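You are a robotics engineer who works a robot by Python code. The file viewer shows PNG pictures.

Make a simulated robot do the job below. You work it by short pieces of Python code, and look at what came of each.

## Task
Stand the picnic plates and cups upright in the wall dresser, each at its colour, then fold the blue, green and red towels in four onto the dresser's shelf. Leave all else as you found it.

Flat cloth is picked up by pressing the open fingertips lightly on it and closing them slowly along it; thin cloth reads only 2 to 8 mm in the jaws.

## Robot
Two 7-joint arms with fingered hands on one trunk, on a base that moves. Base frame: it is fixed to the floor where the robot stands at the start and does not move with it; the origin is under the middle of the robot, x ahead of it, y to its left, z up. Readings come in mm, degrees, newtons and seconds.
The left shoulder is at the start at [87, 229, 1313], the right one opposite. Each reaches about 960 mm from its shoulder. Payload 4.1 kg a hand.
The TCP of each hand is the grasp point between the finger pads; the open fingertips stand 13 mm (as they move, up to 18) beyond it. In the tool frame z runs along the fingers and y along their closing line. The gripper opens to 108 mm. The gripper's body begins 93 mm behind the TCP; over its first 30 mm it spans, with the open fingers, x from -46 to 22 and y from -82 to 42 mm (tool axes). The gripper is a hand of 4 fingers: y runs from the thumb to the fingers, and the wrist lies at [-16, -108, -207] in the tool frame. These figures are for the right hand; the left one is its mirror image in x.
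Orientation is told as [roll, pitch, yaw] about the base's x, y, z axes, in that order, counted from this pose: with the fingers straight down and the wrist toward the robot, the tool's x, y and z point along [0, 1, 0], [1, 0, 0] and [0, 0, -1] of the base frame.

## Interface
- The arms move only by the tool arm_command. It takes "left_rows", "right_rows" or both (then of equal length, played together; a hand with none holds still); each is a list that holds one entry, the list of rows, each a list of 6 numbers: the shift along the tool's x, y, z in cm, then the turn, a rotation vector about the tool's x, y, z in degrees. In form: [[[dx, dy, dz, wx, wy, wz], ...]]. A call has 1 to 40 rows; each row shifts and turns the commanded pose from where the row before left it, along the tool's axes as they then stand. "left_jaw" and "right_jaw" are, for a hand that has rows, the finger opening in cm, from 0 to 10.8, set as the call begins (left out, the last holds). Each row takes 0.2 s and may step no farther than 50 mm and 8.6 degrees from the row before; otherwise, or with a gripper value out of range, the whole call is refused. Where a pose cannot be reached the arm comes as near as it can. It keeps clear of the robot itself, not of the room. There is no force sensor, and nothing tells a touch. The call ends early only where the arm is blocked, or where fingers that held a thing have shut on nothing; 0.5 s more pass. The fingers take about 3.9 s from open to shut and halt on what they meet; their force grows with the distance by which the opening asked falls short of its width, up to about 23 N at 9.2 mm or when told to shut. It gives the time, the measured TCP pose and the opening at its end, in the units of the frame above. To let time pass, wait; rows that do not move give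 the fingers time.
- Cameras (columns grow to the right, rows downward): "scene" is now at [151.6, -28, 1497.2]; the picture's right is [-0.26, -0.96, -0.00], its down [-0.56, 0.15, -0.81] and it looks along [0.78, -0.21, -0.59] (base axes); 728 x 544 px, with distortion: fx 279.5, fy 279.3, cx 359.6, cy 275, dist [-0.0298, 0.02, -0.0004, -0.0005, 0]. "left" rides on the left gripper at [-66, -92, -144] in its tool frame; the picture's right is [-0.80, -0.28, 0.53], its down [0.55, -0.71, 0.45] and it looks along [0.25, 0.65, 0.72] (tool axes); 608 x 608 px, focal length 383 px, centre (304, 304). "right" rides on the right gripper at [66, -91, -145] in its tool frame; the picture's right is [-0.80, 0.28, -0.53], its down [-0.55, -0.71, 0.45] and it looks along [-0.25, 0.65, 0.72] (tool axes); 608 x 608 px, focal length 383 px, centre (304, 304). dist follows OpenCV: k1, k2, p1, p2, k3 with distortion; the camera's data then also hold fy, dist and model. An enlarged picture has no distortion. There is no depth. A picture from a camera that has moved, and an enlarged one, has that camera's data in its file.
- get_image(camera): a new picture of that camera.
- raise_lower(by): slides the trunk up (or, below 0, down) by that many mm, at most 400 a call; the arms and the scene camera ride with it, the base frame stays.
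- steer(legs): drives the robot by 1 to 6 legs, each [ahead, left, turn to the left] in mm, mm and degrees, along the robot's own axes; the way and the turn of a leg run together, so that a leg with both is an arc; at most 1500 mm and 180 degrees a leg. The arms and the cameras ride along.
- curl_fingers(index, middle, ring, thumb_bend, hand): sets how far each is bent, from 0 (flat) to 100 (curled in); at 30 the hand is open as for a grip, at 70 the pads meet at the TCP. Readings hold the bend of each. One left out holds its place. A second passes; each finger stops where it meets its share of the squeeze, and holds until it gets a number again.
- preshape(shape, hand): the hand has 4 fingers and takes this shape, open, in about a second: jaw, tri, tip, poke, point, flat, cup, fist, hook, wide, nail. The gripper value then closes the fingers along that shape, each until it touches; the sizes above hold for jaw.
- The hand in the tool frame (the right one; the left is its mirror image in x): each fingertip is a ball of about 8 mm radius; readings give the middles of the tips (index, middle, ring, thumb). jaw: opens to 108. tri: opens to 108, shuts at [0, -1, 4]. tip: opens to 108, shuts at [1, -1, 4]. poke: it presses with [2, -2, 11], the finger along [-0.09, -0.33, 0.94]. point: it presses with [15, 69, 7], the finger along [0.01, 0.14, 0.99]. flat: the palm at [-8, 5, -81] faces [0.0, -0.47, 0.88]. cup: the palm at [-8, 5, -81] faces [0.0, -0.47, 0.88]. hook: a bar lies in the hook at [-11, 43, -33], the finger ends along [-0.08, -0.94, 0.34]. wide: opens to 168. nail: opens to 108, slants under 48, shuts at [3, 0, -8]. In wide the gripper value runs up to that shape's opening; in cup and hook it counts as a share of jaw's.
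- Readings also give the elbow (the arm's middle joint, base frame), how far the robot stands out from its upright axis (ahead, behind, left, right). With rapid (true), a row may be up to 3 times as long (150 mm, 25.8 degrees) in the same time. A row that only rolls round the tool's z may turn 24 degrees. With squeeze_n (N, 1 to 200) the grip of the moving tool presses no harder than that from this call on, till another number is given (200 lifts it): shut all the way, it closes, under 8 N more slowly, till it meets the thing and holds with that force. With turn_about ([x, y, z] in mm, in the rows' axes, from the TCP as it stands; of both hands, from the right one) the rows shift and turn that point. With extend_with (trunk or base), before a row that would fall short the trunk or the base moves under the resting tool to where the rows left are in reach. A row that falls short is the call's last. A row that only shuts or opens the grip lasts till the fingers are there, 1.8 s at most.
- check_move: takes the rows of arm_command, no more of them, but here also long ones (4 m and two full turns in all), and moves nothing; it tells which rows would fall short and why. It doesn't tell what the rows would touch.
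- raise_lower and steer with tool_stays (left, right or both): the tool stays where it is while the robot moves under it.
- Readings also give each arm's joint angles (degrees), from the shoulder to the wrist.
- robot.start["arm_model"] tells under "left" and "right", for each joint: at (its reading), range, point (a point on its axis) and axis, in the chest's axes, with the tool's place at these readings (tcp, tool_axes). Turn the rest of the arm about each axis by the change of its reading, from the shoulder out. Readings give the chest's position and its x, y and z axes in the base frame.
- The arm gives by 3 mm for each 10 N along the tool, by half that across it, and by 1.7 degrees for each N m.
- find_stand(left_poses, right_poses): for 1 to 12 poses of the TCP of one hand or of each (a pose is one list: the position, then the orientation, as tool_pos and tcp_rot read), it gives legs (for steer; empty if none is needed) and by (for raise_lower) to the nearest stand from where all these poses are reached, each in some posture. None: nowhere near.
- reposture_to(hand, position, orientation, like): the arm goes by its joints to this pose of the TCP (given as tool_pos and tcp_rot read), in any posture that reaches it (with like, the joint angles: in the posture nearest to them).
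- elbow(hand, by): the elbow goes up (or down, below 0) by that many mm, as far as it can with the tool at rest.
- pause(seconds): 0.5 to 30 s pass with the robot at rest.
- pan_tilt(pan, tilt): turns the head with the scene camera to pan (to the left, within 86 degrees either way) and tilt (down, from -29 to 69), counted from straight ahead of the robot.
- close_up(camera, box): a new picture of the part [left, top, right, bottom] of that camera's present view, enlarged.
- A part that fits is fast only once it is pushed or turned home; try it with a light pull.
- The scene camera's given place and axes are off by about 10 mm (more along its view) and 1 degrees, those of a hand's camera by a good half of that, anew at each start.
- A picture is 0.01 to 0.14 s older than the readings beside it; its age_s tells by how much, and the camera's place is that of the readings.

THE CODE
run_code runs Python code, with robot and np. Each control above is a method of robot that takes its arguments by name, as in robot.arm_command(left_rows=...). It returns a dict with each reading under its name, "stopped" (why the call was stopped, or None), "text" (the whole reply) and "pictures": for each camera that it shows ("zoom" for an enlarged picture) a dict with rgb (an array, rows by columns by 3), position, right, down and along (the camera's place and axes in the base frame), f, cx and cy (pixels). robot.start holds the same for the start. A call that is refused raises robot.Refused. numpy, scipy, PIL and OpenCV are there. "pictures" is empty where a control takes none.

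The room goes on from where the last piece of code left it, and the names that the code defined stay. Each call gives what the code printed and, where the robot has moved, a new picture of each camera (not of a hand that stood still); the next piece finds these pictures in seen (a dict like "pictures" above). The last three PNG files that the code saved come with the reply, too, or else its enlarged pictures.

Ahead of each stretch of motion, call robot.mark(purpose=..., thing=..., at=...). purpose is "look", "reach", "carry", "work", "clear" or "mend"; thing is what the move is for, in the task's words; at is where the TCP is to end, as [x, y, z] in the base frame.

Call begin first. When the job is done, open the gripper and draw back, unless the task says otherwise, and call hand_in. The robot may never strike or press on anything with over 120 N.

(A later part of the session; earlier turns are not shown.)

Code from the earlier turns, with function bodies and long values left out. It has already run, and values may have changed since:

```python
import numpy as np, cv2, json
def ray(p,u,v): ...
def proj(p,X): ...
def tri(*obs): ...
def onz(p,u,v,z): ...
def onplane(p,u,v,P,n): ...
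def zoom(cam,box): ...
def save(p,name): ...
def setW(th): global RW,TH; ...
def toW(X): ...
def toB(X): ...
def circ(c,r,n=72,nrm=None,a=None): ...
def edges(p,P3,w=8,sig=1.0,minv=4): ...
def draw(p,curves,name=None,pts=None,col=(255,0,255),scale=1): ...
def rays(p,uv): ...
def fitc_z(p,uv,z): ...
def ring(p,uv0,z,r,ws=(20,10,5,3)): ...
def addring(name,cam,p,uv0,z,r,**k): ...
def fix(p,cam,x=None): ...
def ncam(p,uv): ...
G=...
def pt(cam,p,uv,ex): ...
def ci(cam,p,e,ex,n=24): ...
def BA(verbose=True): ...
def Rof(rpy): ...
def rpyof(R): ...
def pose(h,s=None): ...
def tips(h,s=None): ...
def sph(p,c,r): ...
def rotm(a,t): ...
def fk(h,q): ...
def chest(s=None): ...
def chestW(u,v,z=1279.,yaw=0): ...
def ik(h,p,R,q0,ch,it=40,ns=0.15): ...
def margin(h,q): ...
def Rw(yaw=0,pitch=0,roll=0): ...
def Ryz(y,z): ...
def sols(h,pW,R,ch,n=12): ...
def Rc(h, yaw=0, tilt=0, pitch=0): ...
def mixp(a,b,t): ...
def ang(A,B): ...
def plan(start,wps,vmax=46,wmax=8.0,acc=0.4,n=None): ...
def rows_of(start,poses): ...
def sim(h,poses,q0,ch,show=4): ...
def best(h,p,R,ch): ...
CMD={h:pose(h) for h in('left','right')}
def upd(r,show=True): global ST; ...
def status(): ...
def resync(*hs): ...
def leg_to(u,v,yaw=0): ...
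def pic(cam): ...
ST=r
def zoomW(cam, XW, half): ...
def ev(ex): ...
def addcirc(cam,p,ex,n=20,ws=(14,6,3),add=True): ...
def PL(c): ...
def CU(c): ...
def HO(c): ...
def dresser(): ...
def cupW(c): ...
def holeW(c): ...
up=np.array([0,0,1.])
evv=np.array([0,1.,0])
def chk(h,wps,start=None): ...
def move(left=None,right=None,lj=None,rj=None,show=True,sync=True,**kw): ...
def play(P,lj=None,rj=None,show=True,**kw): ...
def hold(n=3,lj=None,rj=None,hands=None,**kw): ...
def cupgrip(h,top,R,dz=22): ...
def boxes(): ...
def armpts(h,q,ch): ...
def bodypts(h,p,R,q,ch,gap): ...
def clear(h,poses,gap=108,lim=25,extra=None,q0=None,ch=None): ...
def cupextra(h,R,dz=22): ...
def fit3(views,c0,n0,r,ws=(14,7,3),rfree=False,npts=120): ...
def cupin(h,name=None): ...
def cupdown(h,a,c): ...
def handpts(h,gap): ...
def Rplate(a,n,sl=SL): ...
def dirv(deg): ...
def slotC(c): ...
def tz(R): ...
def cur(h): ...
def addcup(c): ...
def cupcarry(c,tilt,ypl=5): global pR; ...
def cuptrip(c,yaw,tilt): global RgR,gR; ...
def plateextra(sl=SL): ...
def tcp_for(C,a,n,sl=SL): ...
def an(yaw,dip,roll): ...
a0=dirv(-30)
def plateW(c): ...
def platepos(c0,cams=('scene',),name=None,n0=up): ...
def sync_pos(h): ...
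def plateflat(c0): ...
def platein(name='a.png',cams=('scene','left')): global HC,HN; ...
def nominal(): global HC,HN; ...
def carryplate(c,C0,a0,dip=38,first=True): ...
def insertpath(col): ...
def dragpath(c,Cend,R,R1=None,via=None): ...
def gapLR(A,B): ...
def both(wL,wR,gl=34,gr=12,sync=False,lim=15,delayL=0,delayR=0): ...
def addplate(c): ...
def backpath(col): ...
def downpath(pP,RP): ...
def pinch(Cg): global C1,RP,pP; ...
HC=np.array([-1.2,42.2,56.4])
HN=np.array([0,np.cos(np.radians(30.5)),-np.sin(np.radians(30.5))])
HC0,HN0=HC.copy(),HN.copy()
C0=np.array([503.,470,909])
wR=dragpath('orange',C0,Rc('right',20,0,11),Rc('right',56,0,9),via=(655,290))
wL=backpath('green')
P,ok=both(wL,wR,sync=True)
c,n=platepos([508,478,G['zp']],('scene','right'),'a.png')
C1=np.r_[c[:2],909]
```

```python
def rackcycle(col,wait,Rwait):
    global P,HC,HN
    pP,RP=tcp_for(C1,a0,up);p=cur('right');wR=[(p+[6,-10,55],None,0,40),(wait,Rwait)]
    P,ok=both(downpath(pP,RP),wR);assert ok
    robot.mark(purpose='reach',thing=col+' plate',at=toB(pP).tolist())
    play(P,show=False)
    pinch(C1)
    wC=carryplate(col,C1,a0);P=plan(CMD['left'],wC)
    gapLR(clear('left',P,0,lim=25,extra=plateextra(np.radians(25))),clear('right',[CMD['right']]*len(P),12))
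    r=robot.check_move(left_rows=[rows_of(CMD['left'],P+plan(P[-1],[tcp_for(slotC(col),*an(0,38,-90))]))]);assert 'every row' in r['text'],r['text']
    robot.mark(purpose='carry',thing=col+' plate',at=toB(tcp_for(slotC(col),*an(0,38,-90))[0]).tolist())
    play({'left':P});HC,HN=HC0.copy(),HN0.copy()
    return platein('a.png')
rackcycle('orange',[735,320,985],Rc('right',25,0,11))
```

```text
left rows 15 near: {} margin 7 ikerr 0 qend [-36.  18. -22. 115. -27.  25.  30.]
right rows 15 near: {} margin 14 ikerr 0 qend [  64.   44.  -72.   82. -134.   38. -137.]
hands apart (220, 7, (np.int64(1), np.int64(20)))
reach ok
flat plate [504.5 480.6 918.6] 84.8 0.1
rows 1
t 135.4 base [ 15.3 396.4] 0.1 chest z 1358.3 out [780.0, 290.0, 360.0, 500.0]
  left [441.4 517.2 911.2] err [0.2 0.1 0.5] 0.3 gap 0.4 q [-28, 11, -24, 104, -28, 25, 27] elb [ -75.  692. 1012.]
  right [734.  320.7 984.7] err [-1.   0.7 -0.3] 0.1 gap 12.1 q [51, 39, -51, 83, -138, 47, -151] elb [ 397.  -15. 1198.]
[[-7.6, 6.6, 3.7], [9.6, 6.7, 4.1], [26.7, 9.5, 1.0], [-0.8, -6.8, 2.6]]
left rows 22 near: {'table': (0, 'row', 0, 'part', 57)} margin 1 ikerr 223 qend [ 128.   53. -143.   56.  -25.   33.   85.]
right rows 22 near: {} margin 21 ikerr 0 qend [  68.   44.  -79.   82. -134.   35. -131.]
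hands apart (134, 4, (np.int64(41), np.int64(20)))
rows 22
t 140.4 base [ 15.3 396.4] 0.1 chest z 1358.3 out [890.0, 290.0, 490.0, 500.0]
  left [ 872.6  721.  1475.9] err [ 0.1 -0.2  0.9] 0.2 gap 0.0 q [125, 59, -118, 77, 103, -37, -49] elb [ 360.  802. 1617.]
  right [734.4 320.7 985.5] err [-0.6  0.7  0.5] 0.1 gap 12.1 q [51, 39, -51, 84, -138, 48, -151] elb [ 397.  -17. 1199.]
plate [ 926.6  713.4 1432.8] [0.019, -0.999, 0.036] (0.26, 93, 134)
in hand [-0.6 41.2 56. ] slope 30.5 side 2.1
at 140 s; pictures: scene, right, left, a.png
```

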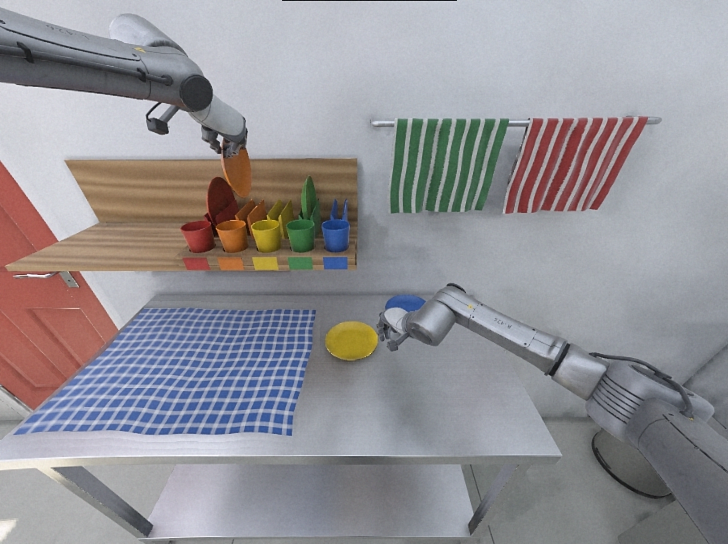

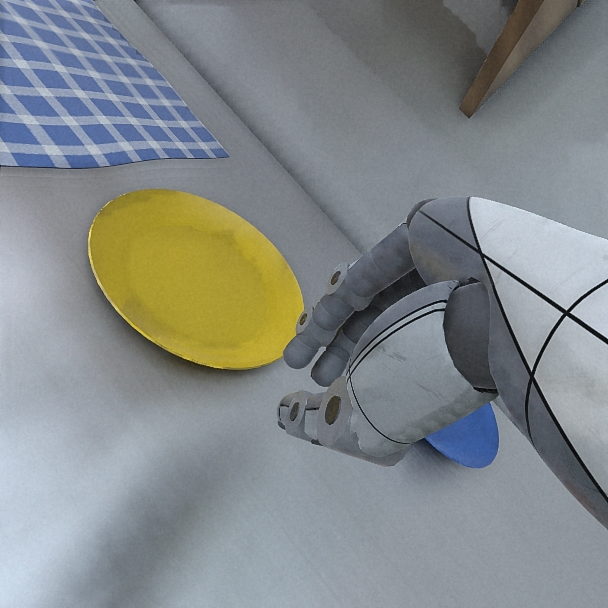

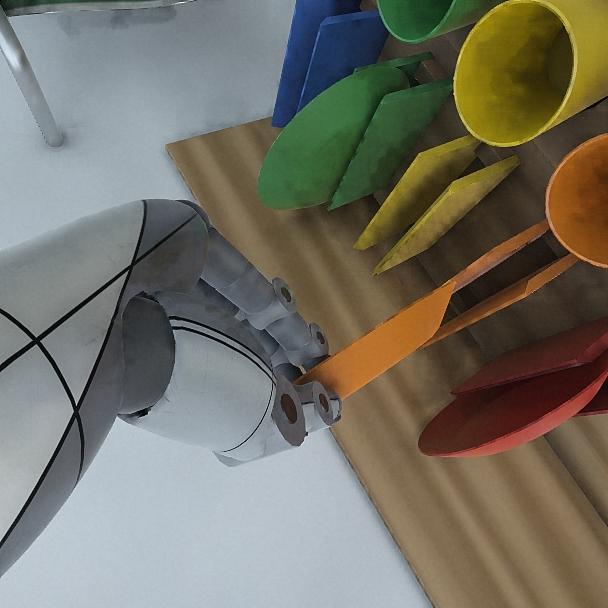

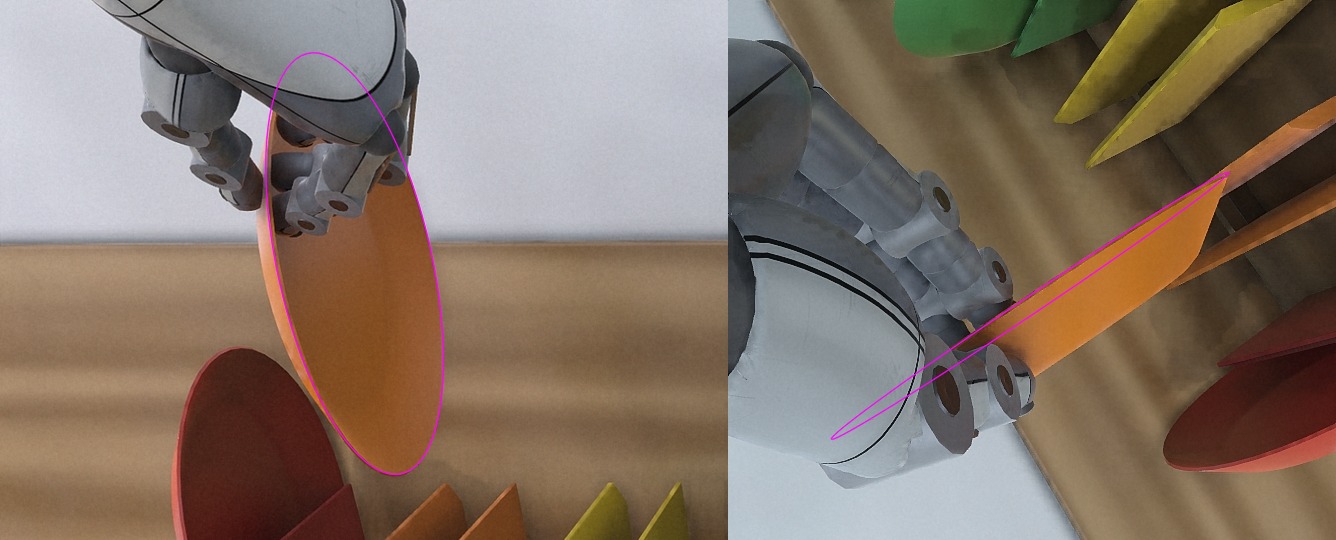

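```python
HN=(HN*2+HN0)/np.linalg.norm(HN*2+HN0)
wI=insertpath('orange');r=chk('left',wI);assert 'every row' in r['text']
clear('left',plan(CMD['left'],wI),32,20)
move(left=wI)
save(zoomW('left',slotC('orange'),130),'b.png')
p,R=pose('left');assert abs(toW(p-CMD['left'][0])).max()<3
robot.mark(purpose='clear',thing='orange plate',at=CMD['left'][0].tolist())
hold(1,lj=32,show=False)
C0=np.array([505.,475,909]);sync_pos('right')
wR=dragpath('yellow',C0,Rc('right',30,0,11),Rc('right',56,0,9));wL=backpath('orange')
P,ok=both(wL,wR,sync=True,lim=25)
```

```text
every row is in reach
left fingertips at the last pose, as now bent (base frame): [[1094.0, 382.0, 1338.0], [1103.0, 378.0, 1351.0], [1111.0, 371.0, 1367.0], [1095.0, 393.0, 1348.0]]
left rows 9 near: {'div3': (18, 'row', 8, 'part', 0)} margin 32 ikerr 0 qend [ 105.   58. -104.   77.   80.  -35.  -40.]
rows 9
t 143.5 base [ 15.3 396.4] 0.1 chest z 1357.5 out [930.0, 290.0, 480.0, 500.0]
  left [ 909.6  720.6 1348. ] err [ 0.1 -0.   0.1] 0.1 gap 0.0 q [116, 54, -125, 78, 90, -23, -37] elb [ 401.  794. 1569.]
  right [734.5 320.9 985.1] err [-0.5  0.9  0.1] 0.1 gap 12.1 q [51, 39, -51, 84, -138, 48, -151] elb [ 397.  -17. 1198.]
left rows 18 near: {'div3': (20, 'row', 0, 'part', 0)} margin 11 ikerr 0 qend [105. 101. -89. 133.  80. -24. -33.]
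right rows 18 near: {'table': (8, 'row', 15, 'part', 12)} margin 9 ikerr 0 qend [  58.   30.  -82.  111. -155.   50. -128.]
hands apart (330, 3, (np.int64(28), np.int64(28)))
reach ok
at 145 s; pictures: scene, left, b.png
```

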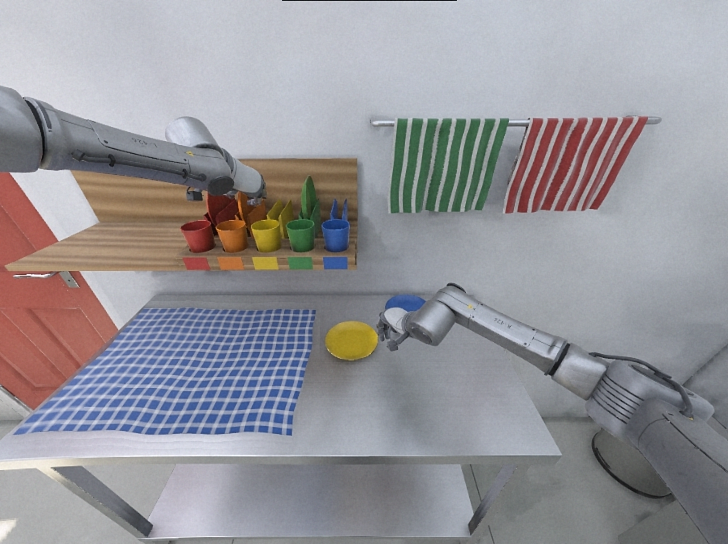

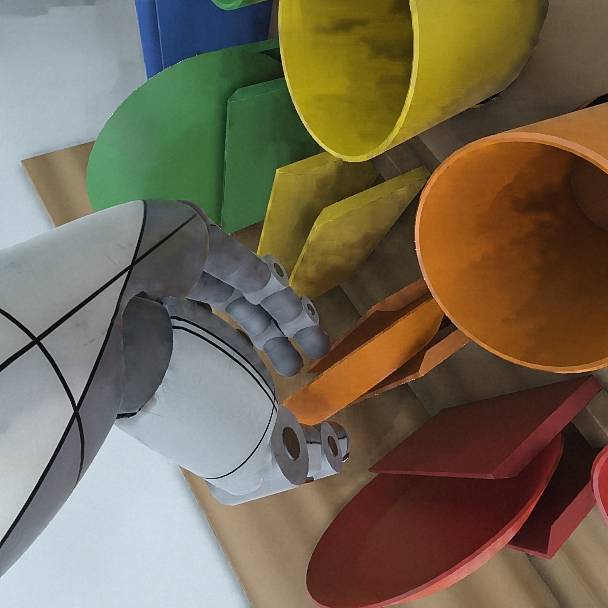

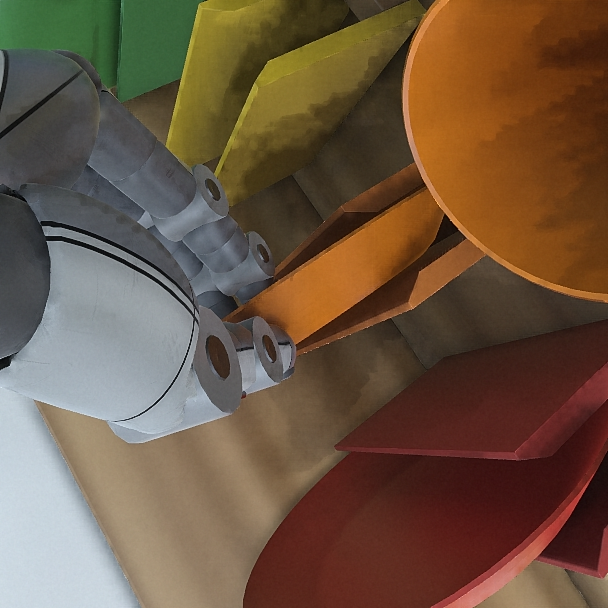

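```python
robot.mark(purpose='work',thing='yellow plate',at=toB(wR[-1][0]).tolist())
play(P);addplate('orange')
c,n=platepos([507,480,G['zp']],('scene','right'),'a.png');C1=np.r_[c[:2],909]
p=cur('right')
for Rb in (Rc('right',5,0,13),Rc('right',0,12,12)):
    w=[(p+[6,-10,55],None,0,40),([880,245,975],Rb)]+dragpath('blue',C0,Rb,Rc('right',56,0,9))
    Pp=plan(CMD['right'],w);clear('right',Pp,12,25);print(robot.check_move(right_rows=[rows_of(CMD['right'],Pp[:40])])['text'][:300])
```

```text
rows 18
t 150.0 base [ 15.3 396.4] 0.1 chest z 1358.3 out [640.0, 290.0, 660.0, 420.0]
  left [ 631.   684.  1426.9] err [-1.1 -0.2  0.5] 0.3 gap 29.2 q [129, 101, -117, 133, 78, -20, -31] elb [ 167.  977. 1537.]
  right [450.5 494.6 920.3] err [-0.8 -0.9  0.7] 0.1 gap 12.1 q [49, 30, -72, 111, -152, 53, -141] elb [ 392.   36. 1150.]
plate [499.1 472.2 919.6] [0.011, -0.027, 1.0] (0.21, 130, 167)
right rows 34 near: {'table': (8, 'row', 31, 'part', 12)} margin 1 ikerr 369 qend [  64.   31.  -89.  113. -158.   48. -118.]
right hand would fall short: row 14, 15 (row 14: joint 7 at its end (1 is at the shoulder); short by 10.0 mm and 0.0 degrees; another posture of the arm reaches the last pose; with extend_with the robot looks for a place from which the rows are in reach)
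right fingertips at the last pose, as now ben
right rows 34 near: {'table': (7, 'row', 24, 'part', 12)} margin 1 ikerr 408 qend [ 116.   -7. -146.  112.  -29.  -55. -171.]
right hand would fall short: row 14, 15 (row 14: joint 7 at its end (1 is at the shoulder); short by 22.0 mm and 0.0 degrees; another posture of the arm reaches the last pose; with extend_with the robot looks for a place from which the rows are in reach)
right fingertips at the last pose, as now ben
at 150 s; pictures: scene, right, left, a.png
```

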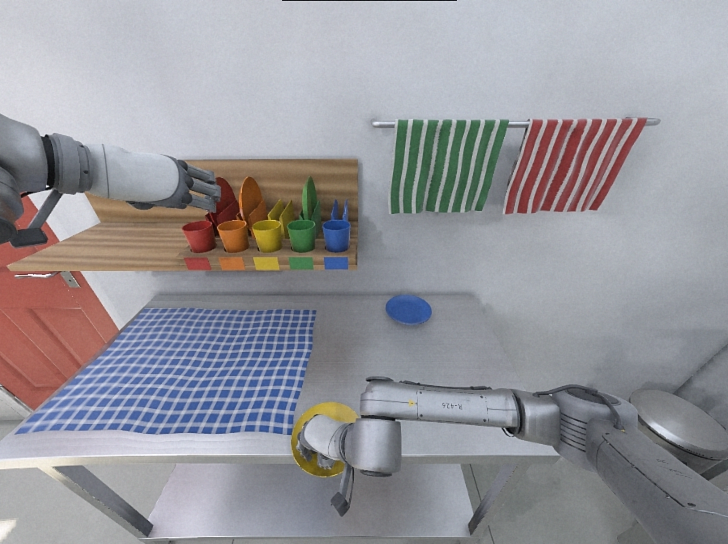

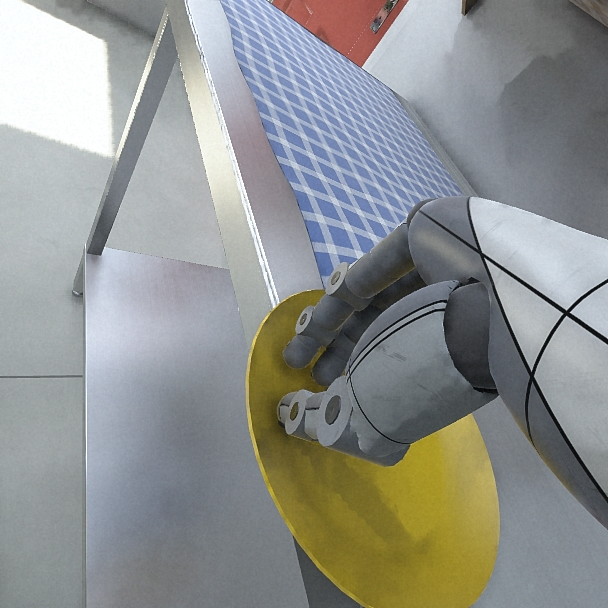

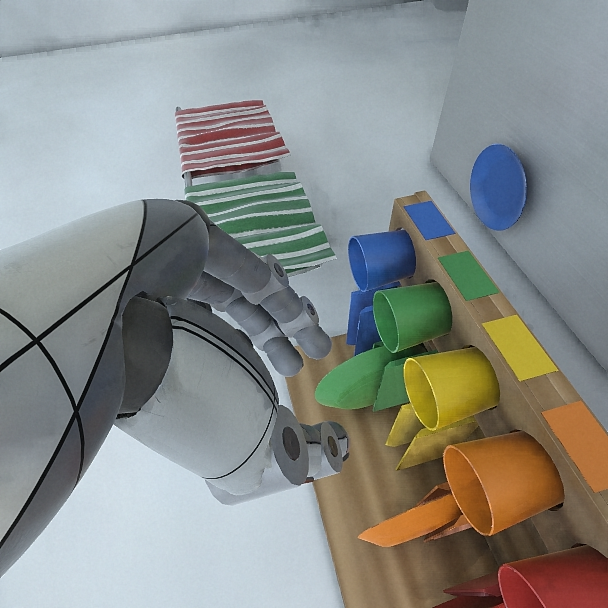

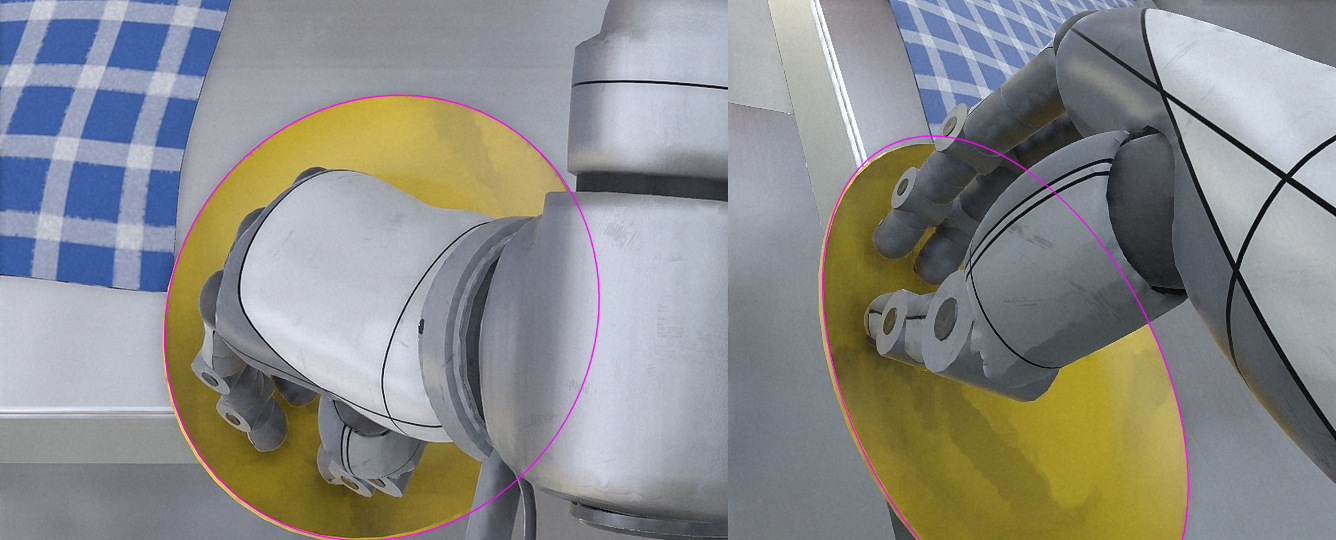

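```python
def jsweep(h,qa,qb,gap,n=15):
    ch=chest();c_,C_=ch;out={}
    for i,t in enumerate(np.linspace(0,1,n)):
        q=qa+(qb-qa)*t;x,X,P,A=fk(h,q);p=C_@x+c_;Xs,rr=bodypts(h,p,C_@X,q,ch,gap)
        if i%2==0: print(toW(p).round(),'low',round((Xs[:,2]-rr).min()))
        for nm,(lo,hi) in boxes().items():
            d=np.linalg.norm(np.maximum(np.maximum(np.array(lo)-Xs,Xs-hi),0),axis=1)-rr
            if d.min()<min(80,out.get(nm,1e9)): out[nm]=round(d.min())
    print(out)
p=cur('right');wR=[(p+[6,-10,55],None,0,40),([620,230,1080],Rc('right',20,0,11))]
lg=sim('right',plan(CMD['right'],wR),ST['right_joint angles'],chest(),0);qa=lg[-1][0];print(qa)
Rb=Rc('right',5,0,13);tgt=np.array([830,225,1030.])
qb,e,_=ik('right',toB(tgt),Rb,[50,35,-55,70,35,-45,50],chest(),40,.03);print(qb,e)
jsweep('right',qa,qb,12)
clear('right',plan((toB(tgt),Rb),dragpath('blue',C0,Rb,Rc('right',45,0,11))),12,25,q0=qb);
```

```text
[  63.9   66.9  -68.3  115.3 -135.9   50.5 -121.6]
[ 51.   36.4 -54.5  82.   22.3 -54.8  56.4] 4.602157689864103e-13
[ 620.  230. 1080.] low 1066
[ 585.  347. 1124.] low 1095
[ 604.  412. 1219.] low 1167
[ 676.  408. 1302.] low 1207
[ 771.  351. 1320.] low 1186
[ 842.  281. 1259.] low 1159
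[ 863.  234. 1149.] low 1134
[ 830.  225. 1030.] low 1016
{'cuprail': 46, 'shelf': 60, 'cupblue': 48}
right rows 24 near: {'table': (8, 'row', 22, 'part', 12)} margin 1 ikerr 1988 qend [ -65.  146.   76.    3.  163. -114. -171.]
at 150 s; pictures: none, as the robot has not moved
```

```python
for y,t,pi_ in ((-15,0,12),(-30,0,12),(-25,10,10),(-40,10,8)):
    Rb=Rc('right',y,t,pi_)
    w=[(p+[6,-10,55],None,0,40),([850,235,985],Rb)]+dragpath('blue',C0,Rb,Rc('right',56,0,9))
    Pp=plan(CMD['right'],w);print(y,t,pi_,len(Pp),robot.check_move(right_rows=[rows_of(CMD['right'],Pp[:40])])['text'][:200])
```

```text
-15 0 12 35 right hand would fall short: row 15 (row 15: the arm is stretched; short by 19.0 mm and 0.0 degrees; another posture of the arm reaches the last pose; with extend_with the robot looks for a place from
-30 0 12 35 right hand would fall short: row 15, 16 (row 15: joint 4 at its end (1 is at the shoulder); short by 26.0 mm and 0.0 degrees; another posture of the arm reaches the last pose; with extend_with the rob
-25 10 10 35 right hand would fall short: row 15 (row 15: the arm is stretched; short by 14.0 mm and 0.0 degrees; another posture of the arm reaches the last pose; with extend_with the robot looks for a place from
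-40 10 8 36 right hand would fall short: row 16, 17 (row 16: the arm is stretched; short by 23.0 mm and 0.0 degrees; another posture of the arm reaches the last pose; with extend_with the robot looks for a place
at 150 s; pictures: scene
```

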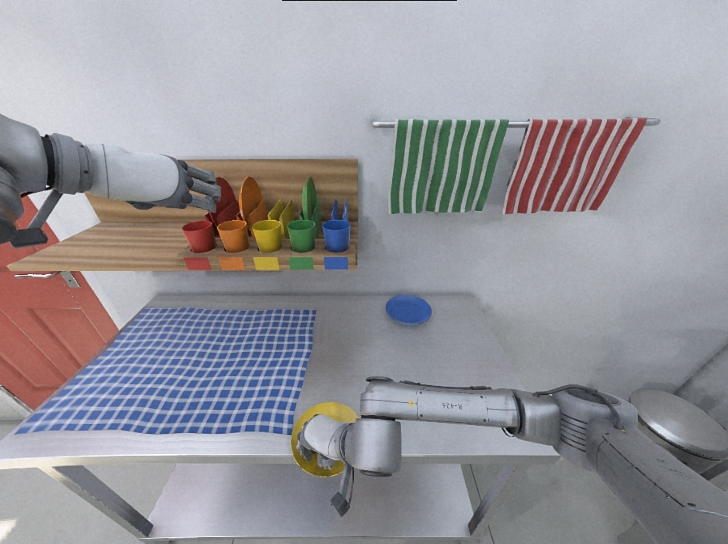

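```python
def dragpath(c,Cend,R,R1=None,via=None,b=(36,18)):
    C=plateW(c);R1=R if R1 is None else R1;TP=np.array([[9,14,4],[-10,14,4],[-28,14,0],[0,-13.5,3.]])
    pts=[C]+([np.array([*via,909.])] if via else [])+[Cend]
    def T(Cc,d,R,back=0,dz=0):
        o=toW(TP@R.T);z=914.5-o[:,2].min();rc=56+(z+o[:,2]-902-9.24)/.577;i=(o@d-rc).argmax()
        x=Cc+(rc[i]-back)*d-o[i];return np.array([x[0],x[1],z+dz])
    d0=(pts[1]-C)/np.linalg.norm(pts[1]-C);d1=(Cend-pts[-2])/np.linalg.norm(Cend-pts[-2])
    w=[(T(C,d0,R,b[0],35),R,0,25),(T(C,d0,R,b[1]),R,16,5),(T(C,d0,R,-3),R,14,5)]
    if via: Rm=mixp((C,R),(C,R1),.5)[1];w.append((T(pts[1],(d0+d1)/np.linalg.norm(d0+d1),Rm),Rm,34,80))
    return w+[(T(Cend,d1,R1),R1,34)]
for y,t,pi_ in ((-12,0,16),(-15,8,16),(-10,0,20),(-20,10,18)):
    Rb=Rc('right',y,t,pi_)
    w=[(p+[6,-10,55],None,0,40),([850,235,985],Rb)]+dragpath('blue',C0,Rb,Rc('right',56,0,10),b=(8,8))
    Pp=plan(CMD['right'],w);print(y,t,pi_,w[3][0],len(Pp),robot.check_move(right_rows=[rows_of(CMD['right'],Pp[:40])])['text'][:120])
```

```text
-12 0 16 [923.1 246.2 921.1] 33 every row is in reach
right fingertips at the last pose, as now bent (base frame): [[585.0, 335.0, 919.0], [597.0, 321.0
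-15 8 16 [922.8 245.2 921.1] 33 every row is in reach
right fingertips at the last pose, as now bent (base frame): [[585.0, 335.0, 919.0], [597.0, 320.0
-10 0 20 [922.7 246.7 921.9] 33 every row is in reach
right fingertips at the last pose, as now bent (base frame): [[585.0, 335.0, 918.0], [597.0, 320.0
-20 10 18 [922.2 244.1 921.5] 33 every row is in reach
right fingertips at the last pose, as now bent (base frame): [[585.0, 335.0, 918.0], [597.0, 321.0
at 150 s; pictures: scene
```

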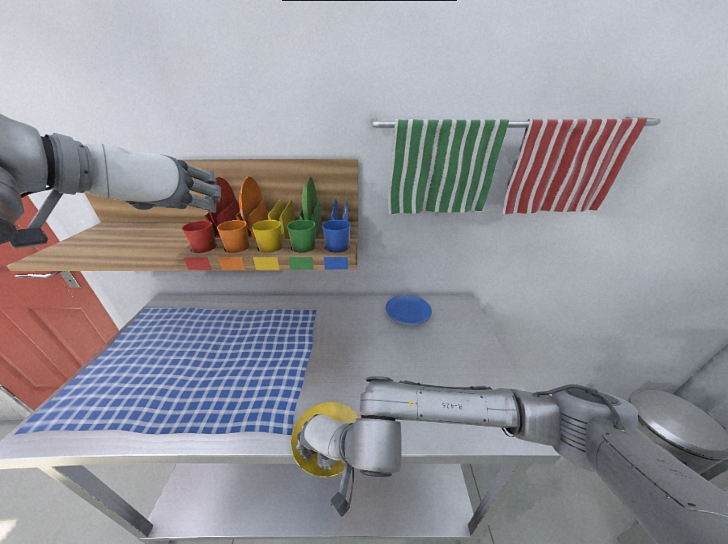

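```python
Rb=Rc('right',-12,0,17)
rackcycle('yellow',[850,238,985],Rb)
```

```text
left rows 15 near: {} margin 9 ikerr 0 qend [-38.  12. -17. 113. -41.  30.  41.]
right rows 15 near: {} margin 6 ikerr 0 qend [  66.   34.  -67.   63. -156.   55. -106.]
hands apart (193, 8, (np.int64(0), np.int64(20)))
reach ok
flat plate [499.2 473.7 918.6] 84.8 0.11
rows 1
t 157.6 base [ 15.3 396.4] 0.1 chest z 1358.7 out [880.0, 290.0, 320.0, 440.0]
  left [435.6 510.  910.7] err [-0.3 -0.2 -0. ] 0.1 gap 0.0 q [-29, 7, -20, 102, -37, 29, 34] elb [ -82.  666. 1012.]
  right [850.2 239.  985.2] err [0.2 1.  0.2] 0.1 gap 12.1 q [61, 33, -57, 65, -161, 58, -112] elb [ 440.   39. 1232.]
[[-9.8, 6.1, 5.3], [9.1, 6.4, 4.2], [27.9, 10.7, -0.4], [-1.3, -9.3, 2.3]]
left rows 22 near: {'table': (0, 'row', 0, 'part', 57)} margin 1 ikerr 476 qend [ 148.   40. -146.   80.   19.   20.   63.]
right rows 22 near: {} margin 4 ikerr 0 qend [  76.   34.  -87.   61. -147.   50.  -94.]
hands apart (101, 8, (np.int64(42), np.int64(20)))
rows 22
t 162.7 base [ 15.3 396.4] 0.1 chest z 1358.0 out [890.0, 290.0, 440.0, 440.0]
  left [ 872.2  632.8 1475.3] err [-0.2 -0.4  0.3] 0.3 gap 0.0 q [128, 52, -121, 79, 100, -36, -38] elb [ 372.  755. 1633.]
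  right [850.3 239.2 985.7] err [0.3 1.2 0.7] 0.1 gap 12.1 q [61, 33, -57, 66, -161, 58, -112] elb [ 439.   37. 1232.]
plate [ 915.5  623.3 1433.7] [-0.018, -1.0, 0.008] (0.22, 100, 137)
in hand [-5.9 38.  47.1] slope 30.9 side -0.1
at 163 s; pictures: scene, right, left, a.png
```

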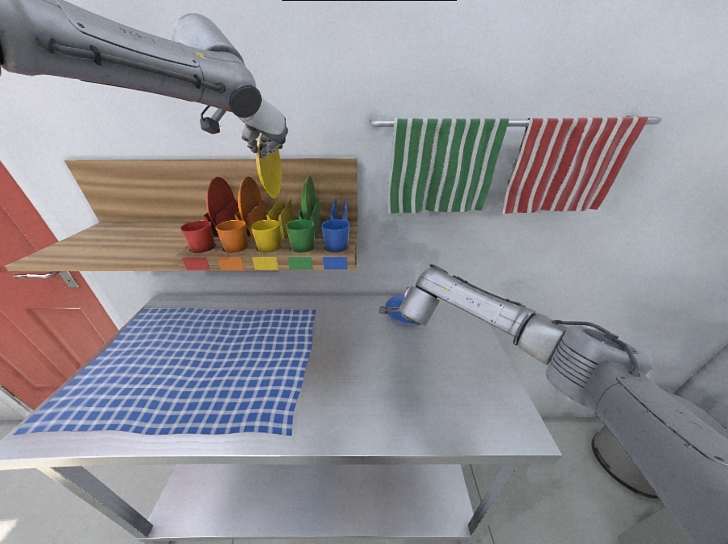

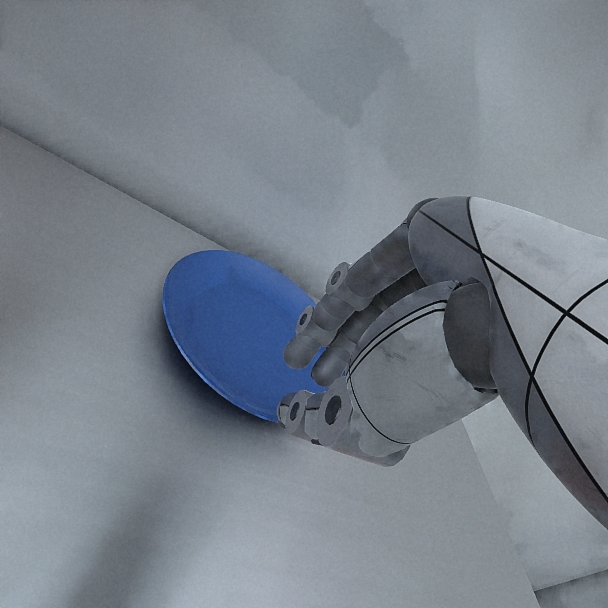

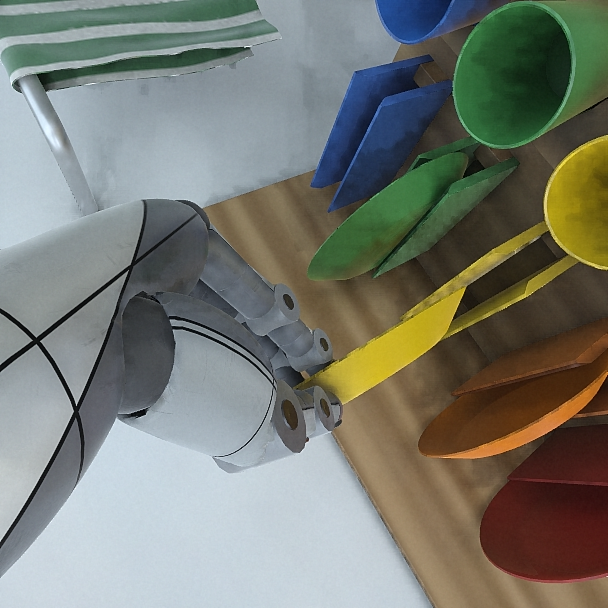

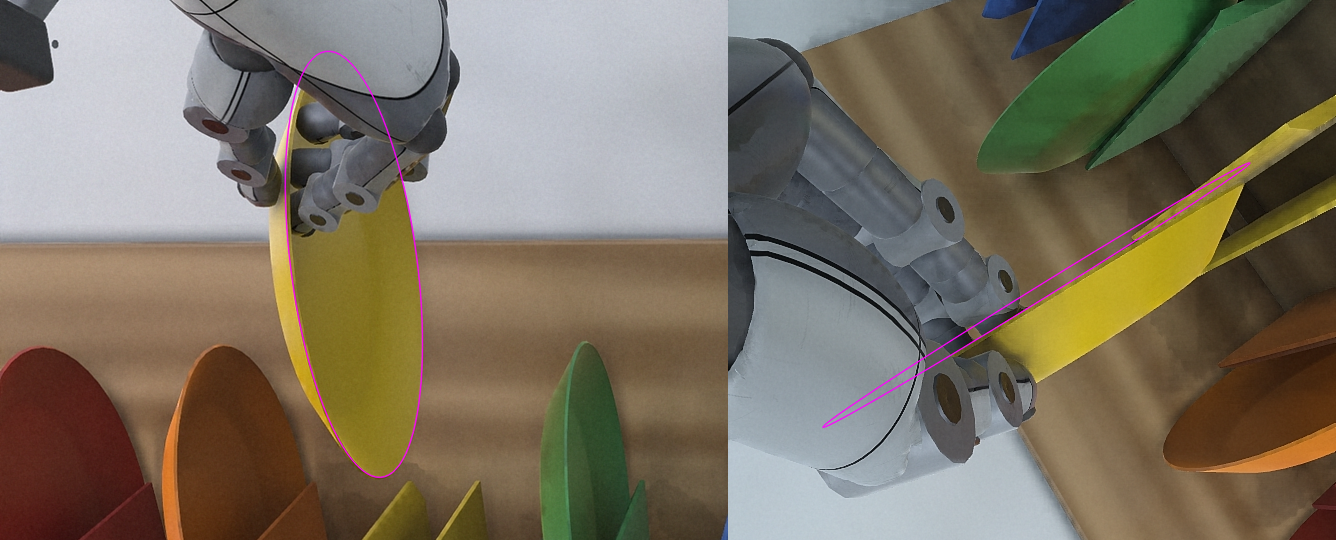

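```python
def platefit(c0,n0,ws=(8,5,3),name='a.png'):
    global HC,HN
    vs=[fix(zoomW(c,c0,115),c) for c in('scene','left')]
    c,n,info,E=fit3(vs,toB(c0),toB(n0),G['rp'],ws=ws)
    save(np.concatenate([draw(q,[circ(c,G['rp'],nrm=n,a=np.linspace(0,2*np.pi,90))])[:540] for q in vs],1),name)
    p,R=pose('left');HC=R.T@(c-p);HN=R.T@n;print(toW(c),np.round(toW(n),3).tolist(),info,HC)
platefit([927,628,1431],[0.01,-1,0],ws=(10,6,3))
```

```text
[ 924.3  626.7 1431.4] [-0.029, -0.999, 0.016] (0.29, 110, 146) [-2.3 39.1 56.1]
at 163 s; pictures: a.png
```

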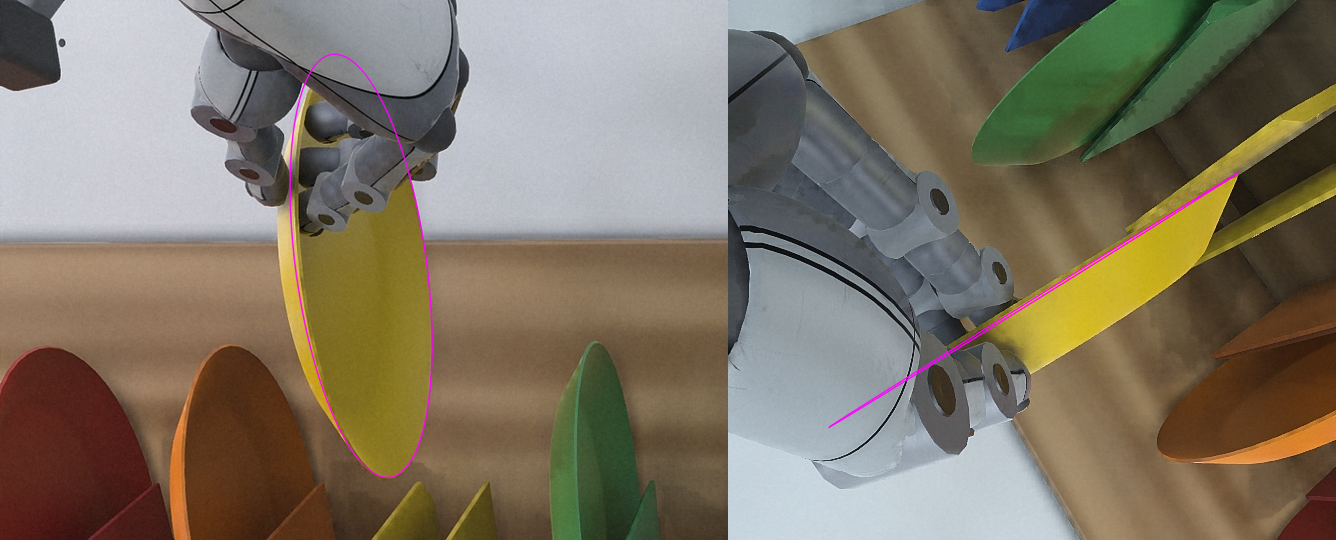

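```python
HN=(HN+HN0)/np.linalg.norm(HN+HN0)
wI=insertpath('yellow');r=chk('left',wI);assert 'every row' in r['text']
clear('left',plan(CMD['left'],wI),32,30)
move(left=wI)
save(zoomW('left',slotC('yellow'),130),'b.png')
p,R=pose('left');assert abs(toW(p-CMD['left'][0])).max()<3
robot.mark(purpose='clear',thing='yellow plate',at=CMD['left'][0].tolist())
hold(1,lj=32,show=False)
C0=np.array([507.,478,909]);sync_pos('right')
wR=dragpath('blue',C0,Rb,Rc('right',56,0,11),b=(8,8));wL=backpath('yellow')
P,ok=both(wL,wR,sync=True,lim=25)
```

```text
every row is in reach
left fingertips at the last pose, as now bent (base frame): [[1065.0, 299.0, 1338.0], [1076.0, 294.0, 1354.0], [1083.0, 286.0, 1369.0], [1067.0, 310.0, 1350.0]]
left rows 9 near: {'plgreen': (8, 'row', 8, 'part', 10), 'div2': (20, 'row', 8, 'part', 0)} margin 29 ikerr 0 qend [ 108.   50. -107.   77.   74.  -37.  -25.]
rows 9
t 165.8 base [ 15.3 396.4] 0.1 chest z 1358.1 out [930.0, 290.0, 430.0, 440.0]
  left [ 911.4  629.9 1349.6] err [-0.2 -0.3  0.4] 0.4 gap 0.0 q [117, 47, -124, 79, 80, -27, -20] elb [ 418.  749. 1574.]
  right [850.3 239.5 985.6] err [0.3 1.5 0.6] 0.1 gap 12.1 q [61, 33, -57, 66, -161, 58, -112] elb [ 439.   37. 1232.]
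left rows 22 near: {'div2': (21, 'row', 0, 'part', 0), 'plgreen': (-1, 'row', 3, 'part', 10)} margin 10 ikerr 0 qend [101. 100. -85. 134.  76. -25. -29.]
right rows 22 near: {'table': (8, 'row', 20, 'part', 12)} margin 3 ikerr 0 qend [  68.   27.  -92.  109. -160.   47. -112.]
hands apart (328, 1, (np.int64(3), np.int64(20)))
reach ok
at 167 s; pictures: scene, left, b.png
```

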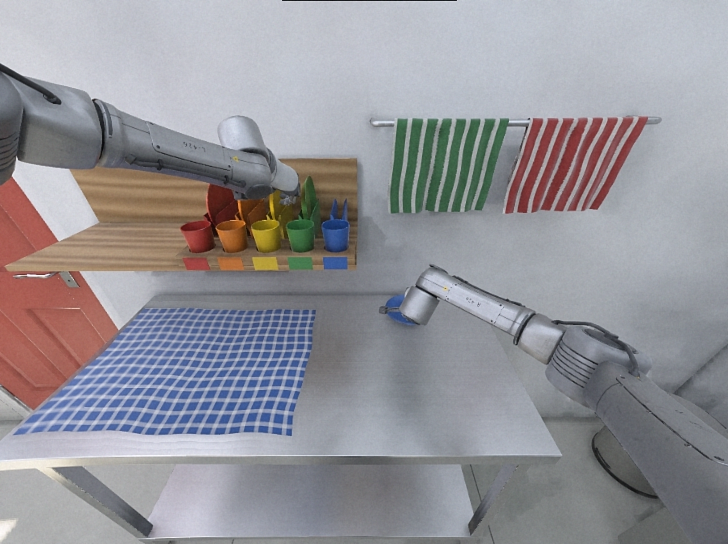

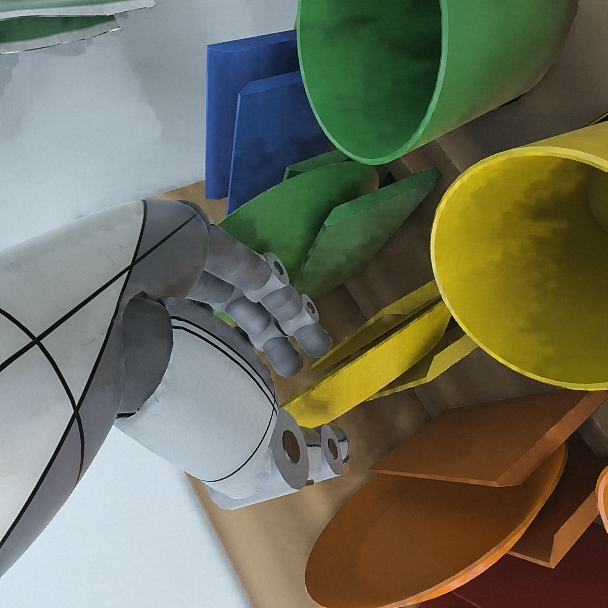

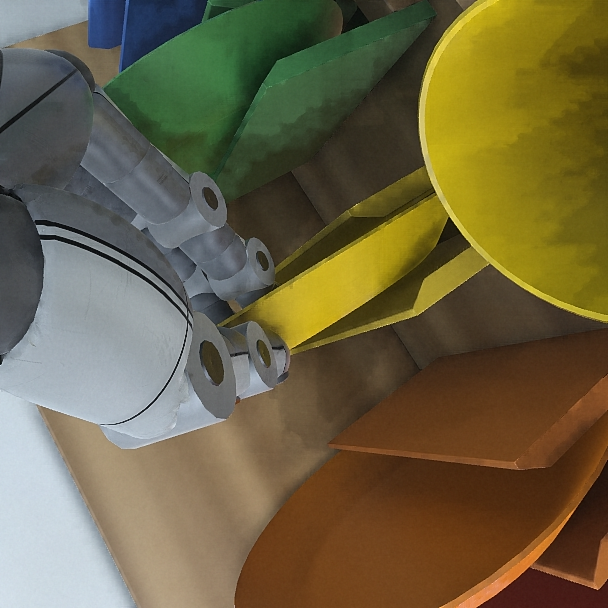

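```python
def backpath(col):
    v=slotC(col)[1];vm=0.55*v+0.45*500+30;p=cur('left');a,_=an(0,38,-90)
    return [(p-60*a-4*evv,None,0,35),(*tcp_for([690,max(vm,640),1395],*an(-30,25,-72)),)]
wL=backpath('yellow');P,ok=both(wL,wR,sync=True,lim=25);assert ok
robot.mark(purpose='work',thing='blue plate',at=toB(wR[-1][0]).tolist())
play(P);addplate('yellow')
c,n=platepos([507,480,G['zp']],('scene','right'),'a.png');C1=np.r_[c[:2],909]
```

```text
left rows 22 near: {'div2': (21, 'row', 0, 'part', 0), 'plgreen': (7, 'row', 2, 'part', 10)} margin 10 ikerr 0 qend [101. 100. -85. 134.  76. -25. -29.]
right rows 22 near: {'table': (8, 'row', 20, 'part', 12)} margin 3 ikerr 0 qend [  68.   27.  -92.  109. -160.   47. -112.]
hands apart (329, 3, (np.int64(28), np.int64(28)))
reach ok
rows 22
t 172.9 base [ 15.2 396.5] 0.1 chest z 1357.7 out [640.0, 290.0, 660.0, 390.0]
  left [ 630.7  672.2 1426.1] err [-1.3  0.7 -0.3] 0.2 gap 32.0 q [135, 99, -124, 133, 71, -18, -24] elb [ 171.  972. 1547.]
  right [459.2 517.1 920.1] err [-1.2 -1.8  0.1] 0.2 gap 12.5 q [60, 28, -84, 110, -158, 49, -124] elb [ 437.   70. 1203.]
plate [507.4 490.6 920. ] [0.013, -0.024, 1.0] (0.2, 109, 152)
at 173 s; pictures: scene, right, left, a.png
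```

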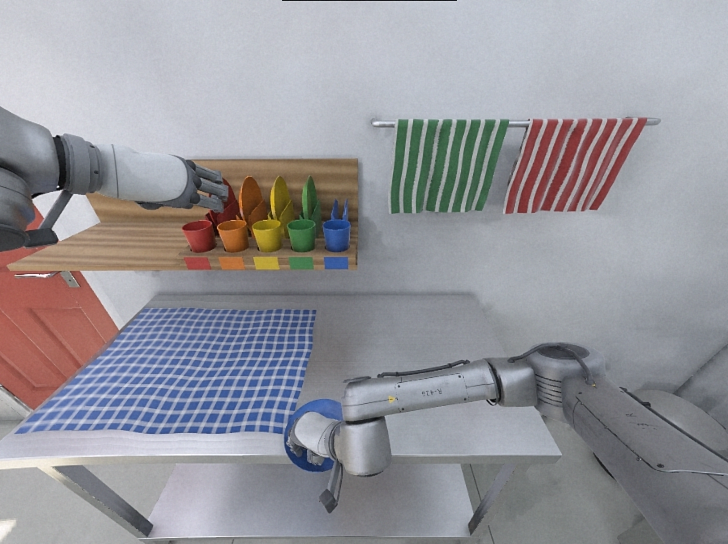

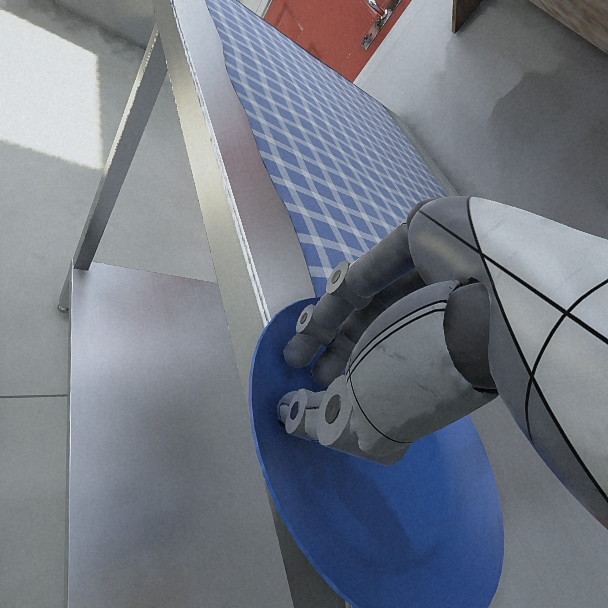

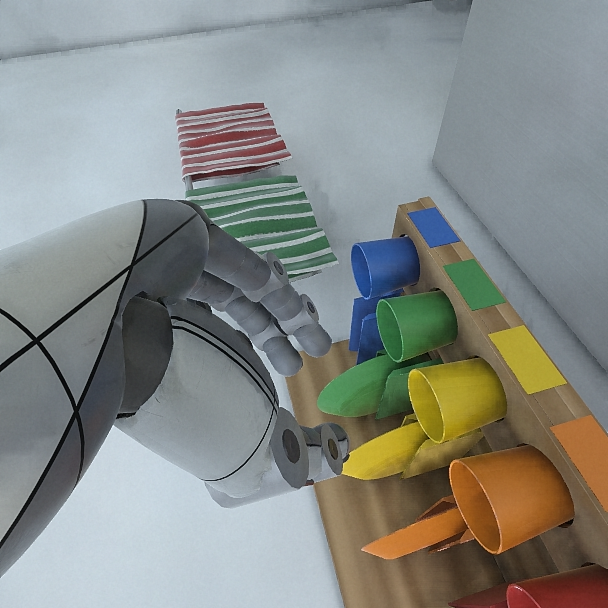

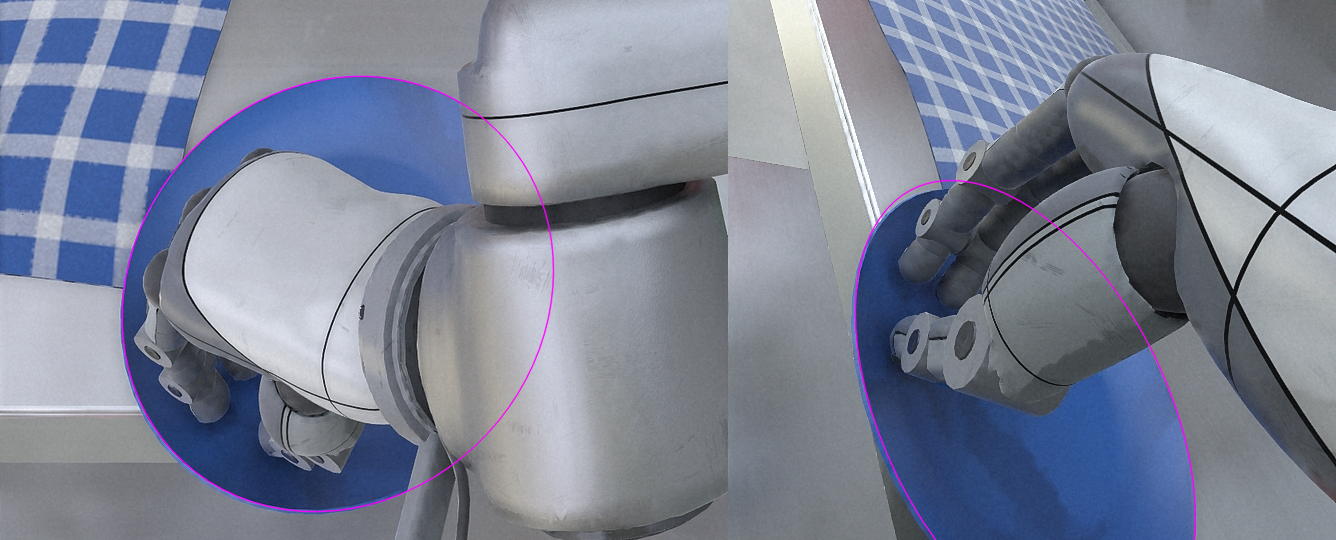

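```python
rackcycle('blue',[540,130,1020],Rc('right',10,0,11))
```

```text
left rows 15 near: {} margin 9 ikerr 0 qend [-37.  12. -15. 112. -42.  31.  45.]
right rows 15 near: {} margin 8 ikerr 0 qend [  49.   79.  -66.  128. -152.   51. -106.]
hands apart (285, 2, (np.int64(2), np.int64(21)))
reach ok
flat plate [508.1 491.7 918.6] 84.8 0.1
rows 1
t 180.9 base [ 15.3 396.4] 0.1 chest z 1358.2 out [580.0, 290.0, 330.0, 660.0]
  left [444.5 527.9 910.9] err [-0.3 -0.4  0.1] 0.3 gap 0.0 q [-28, 8, -18, 101, -37, 30, 36] elb [ -73.  675. 1008.]
  right [ 540.3  128.7 1020.6] err [ 0.3 -1.3  0.6] 0.5 gap 12.5 q [52, 80, -70, 129, -153, 51, -104] elb [ 267. -184. 1350.]
[[-8.7, 6.4, 4.9], [9.3, 8.0, 4.8], [28.1, 10.4, 0.9], [-0.8, -6.3, 3.5]]
left rows 22 near: {'table': (0, 'row', 0, 'part', 57)} margin 8 ikerr 0 qend [ 122.   34. -105.   68.   89.  -48.  -26.]
right rows 22 near: {} margin 11 ikerr 0 qend [  44.   78.  -61.  127. -151.   52. -110.]
hands apart (254, 4, (np.int64(40), np.int64(1)))
rows 22
t 186.5 base [ 15.3 396.4] 0.1 chest z 1357.8 out [890.0, 290.0, 320.0, 660.0]
  left [ 872.3  456.3 1475.1] err [-0.2 -0.7  0.1] 0.3 gap 0.0 q [128, 34, -115, 71, 95, -42, -24] elb [ 406.  643. 1625.]
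  right [ 540.4  128.6 1020.6] err [ 0.4 -1.4  0.6] 0.5 gap 12.5 q [52, 80, -70, 129, -153, 52, -104] elb [ 265. -185. 1351.]
plate [ 917.5  445.7 1435.5] [-0.024, -0.999, 0.041] (0.27, 121, 162)
in hand [-3.6 39.  46.8] slope 32.3 side 1.1
at 187 s; pictures: scene, right, left, a.png
```

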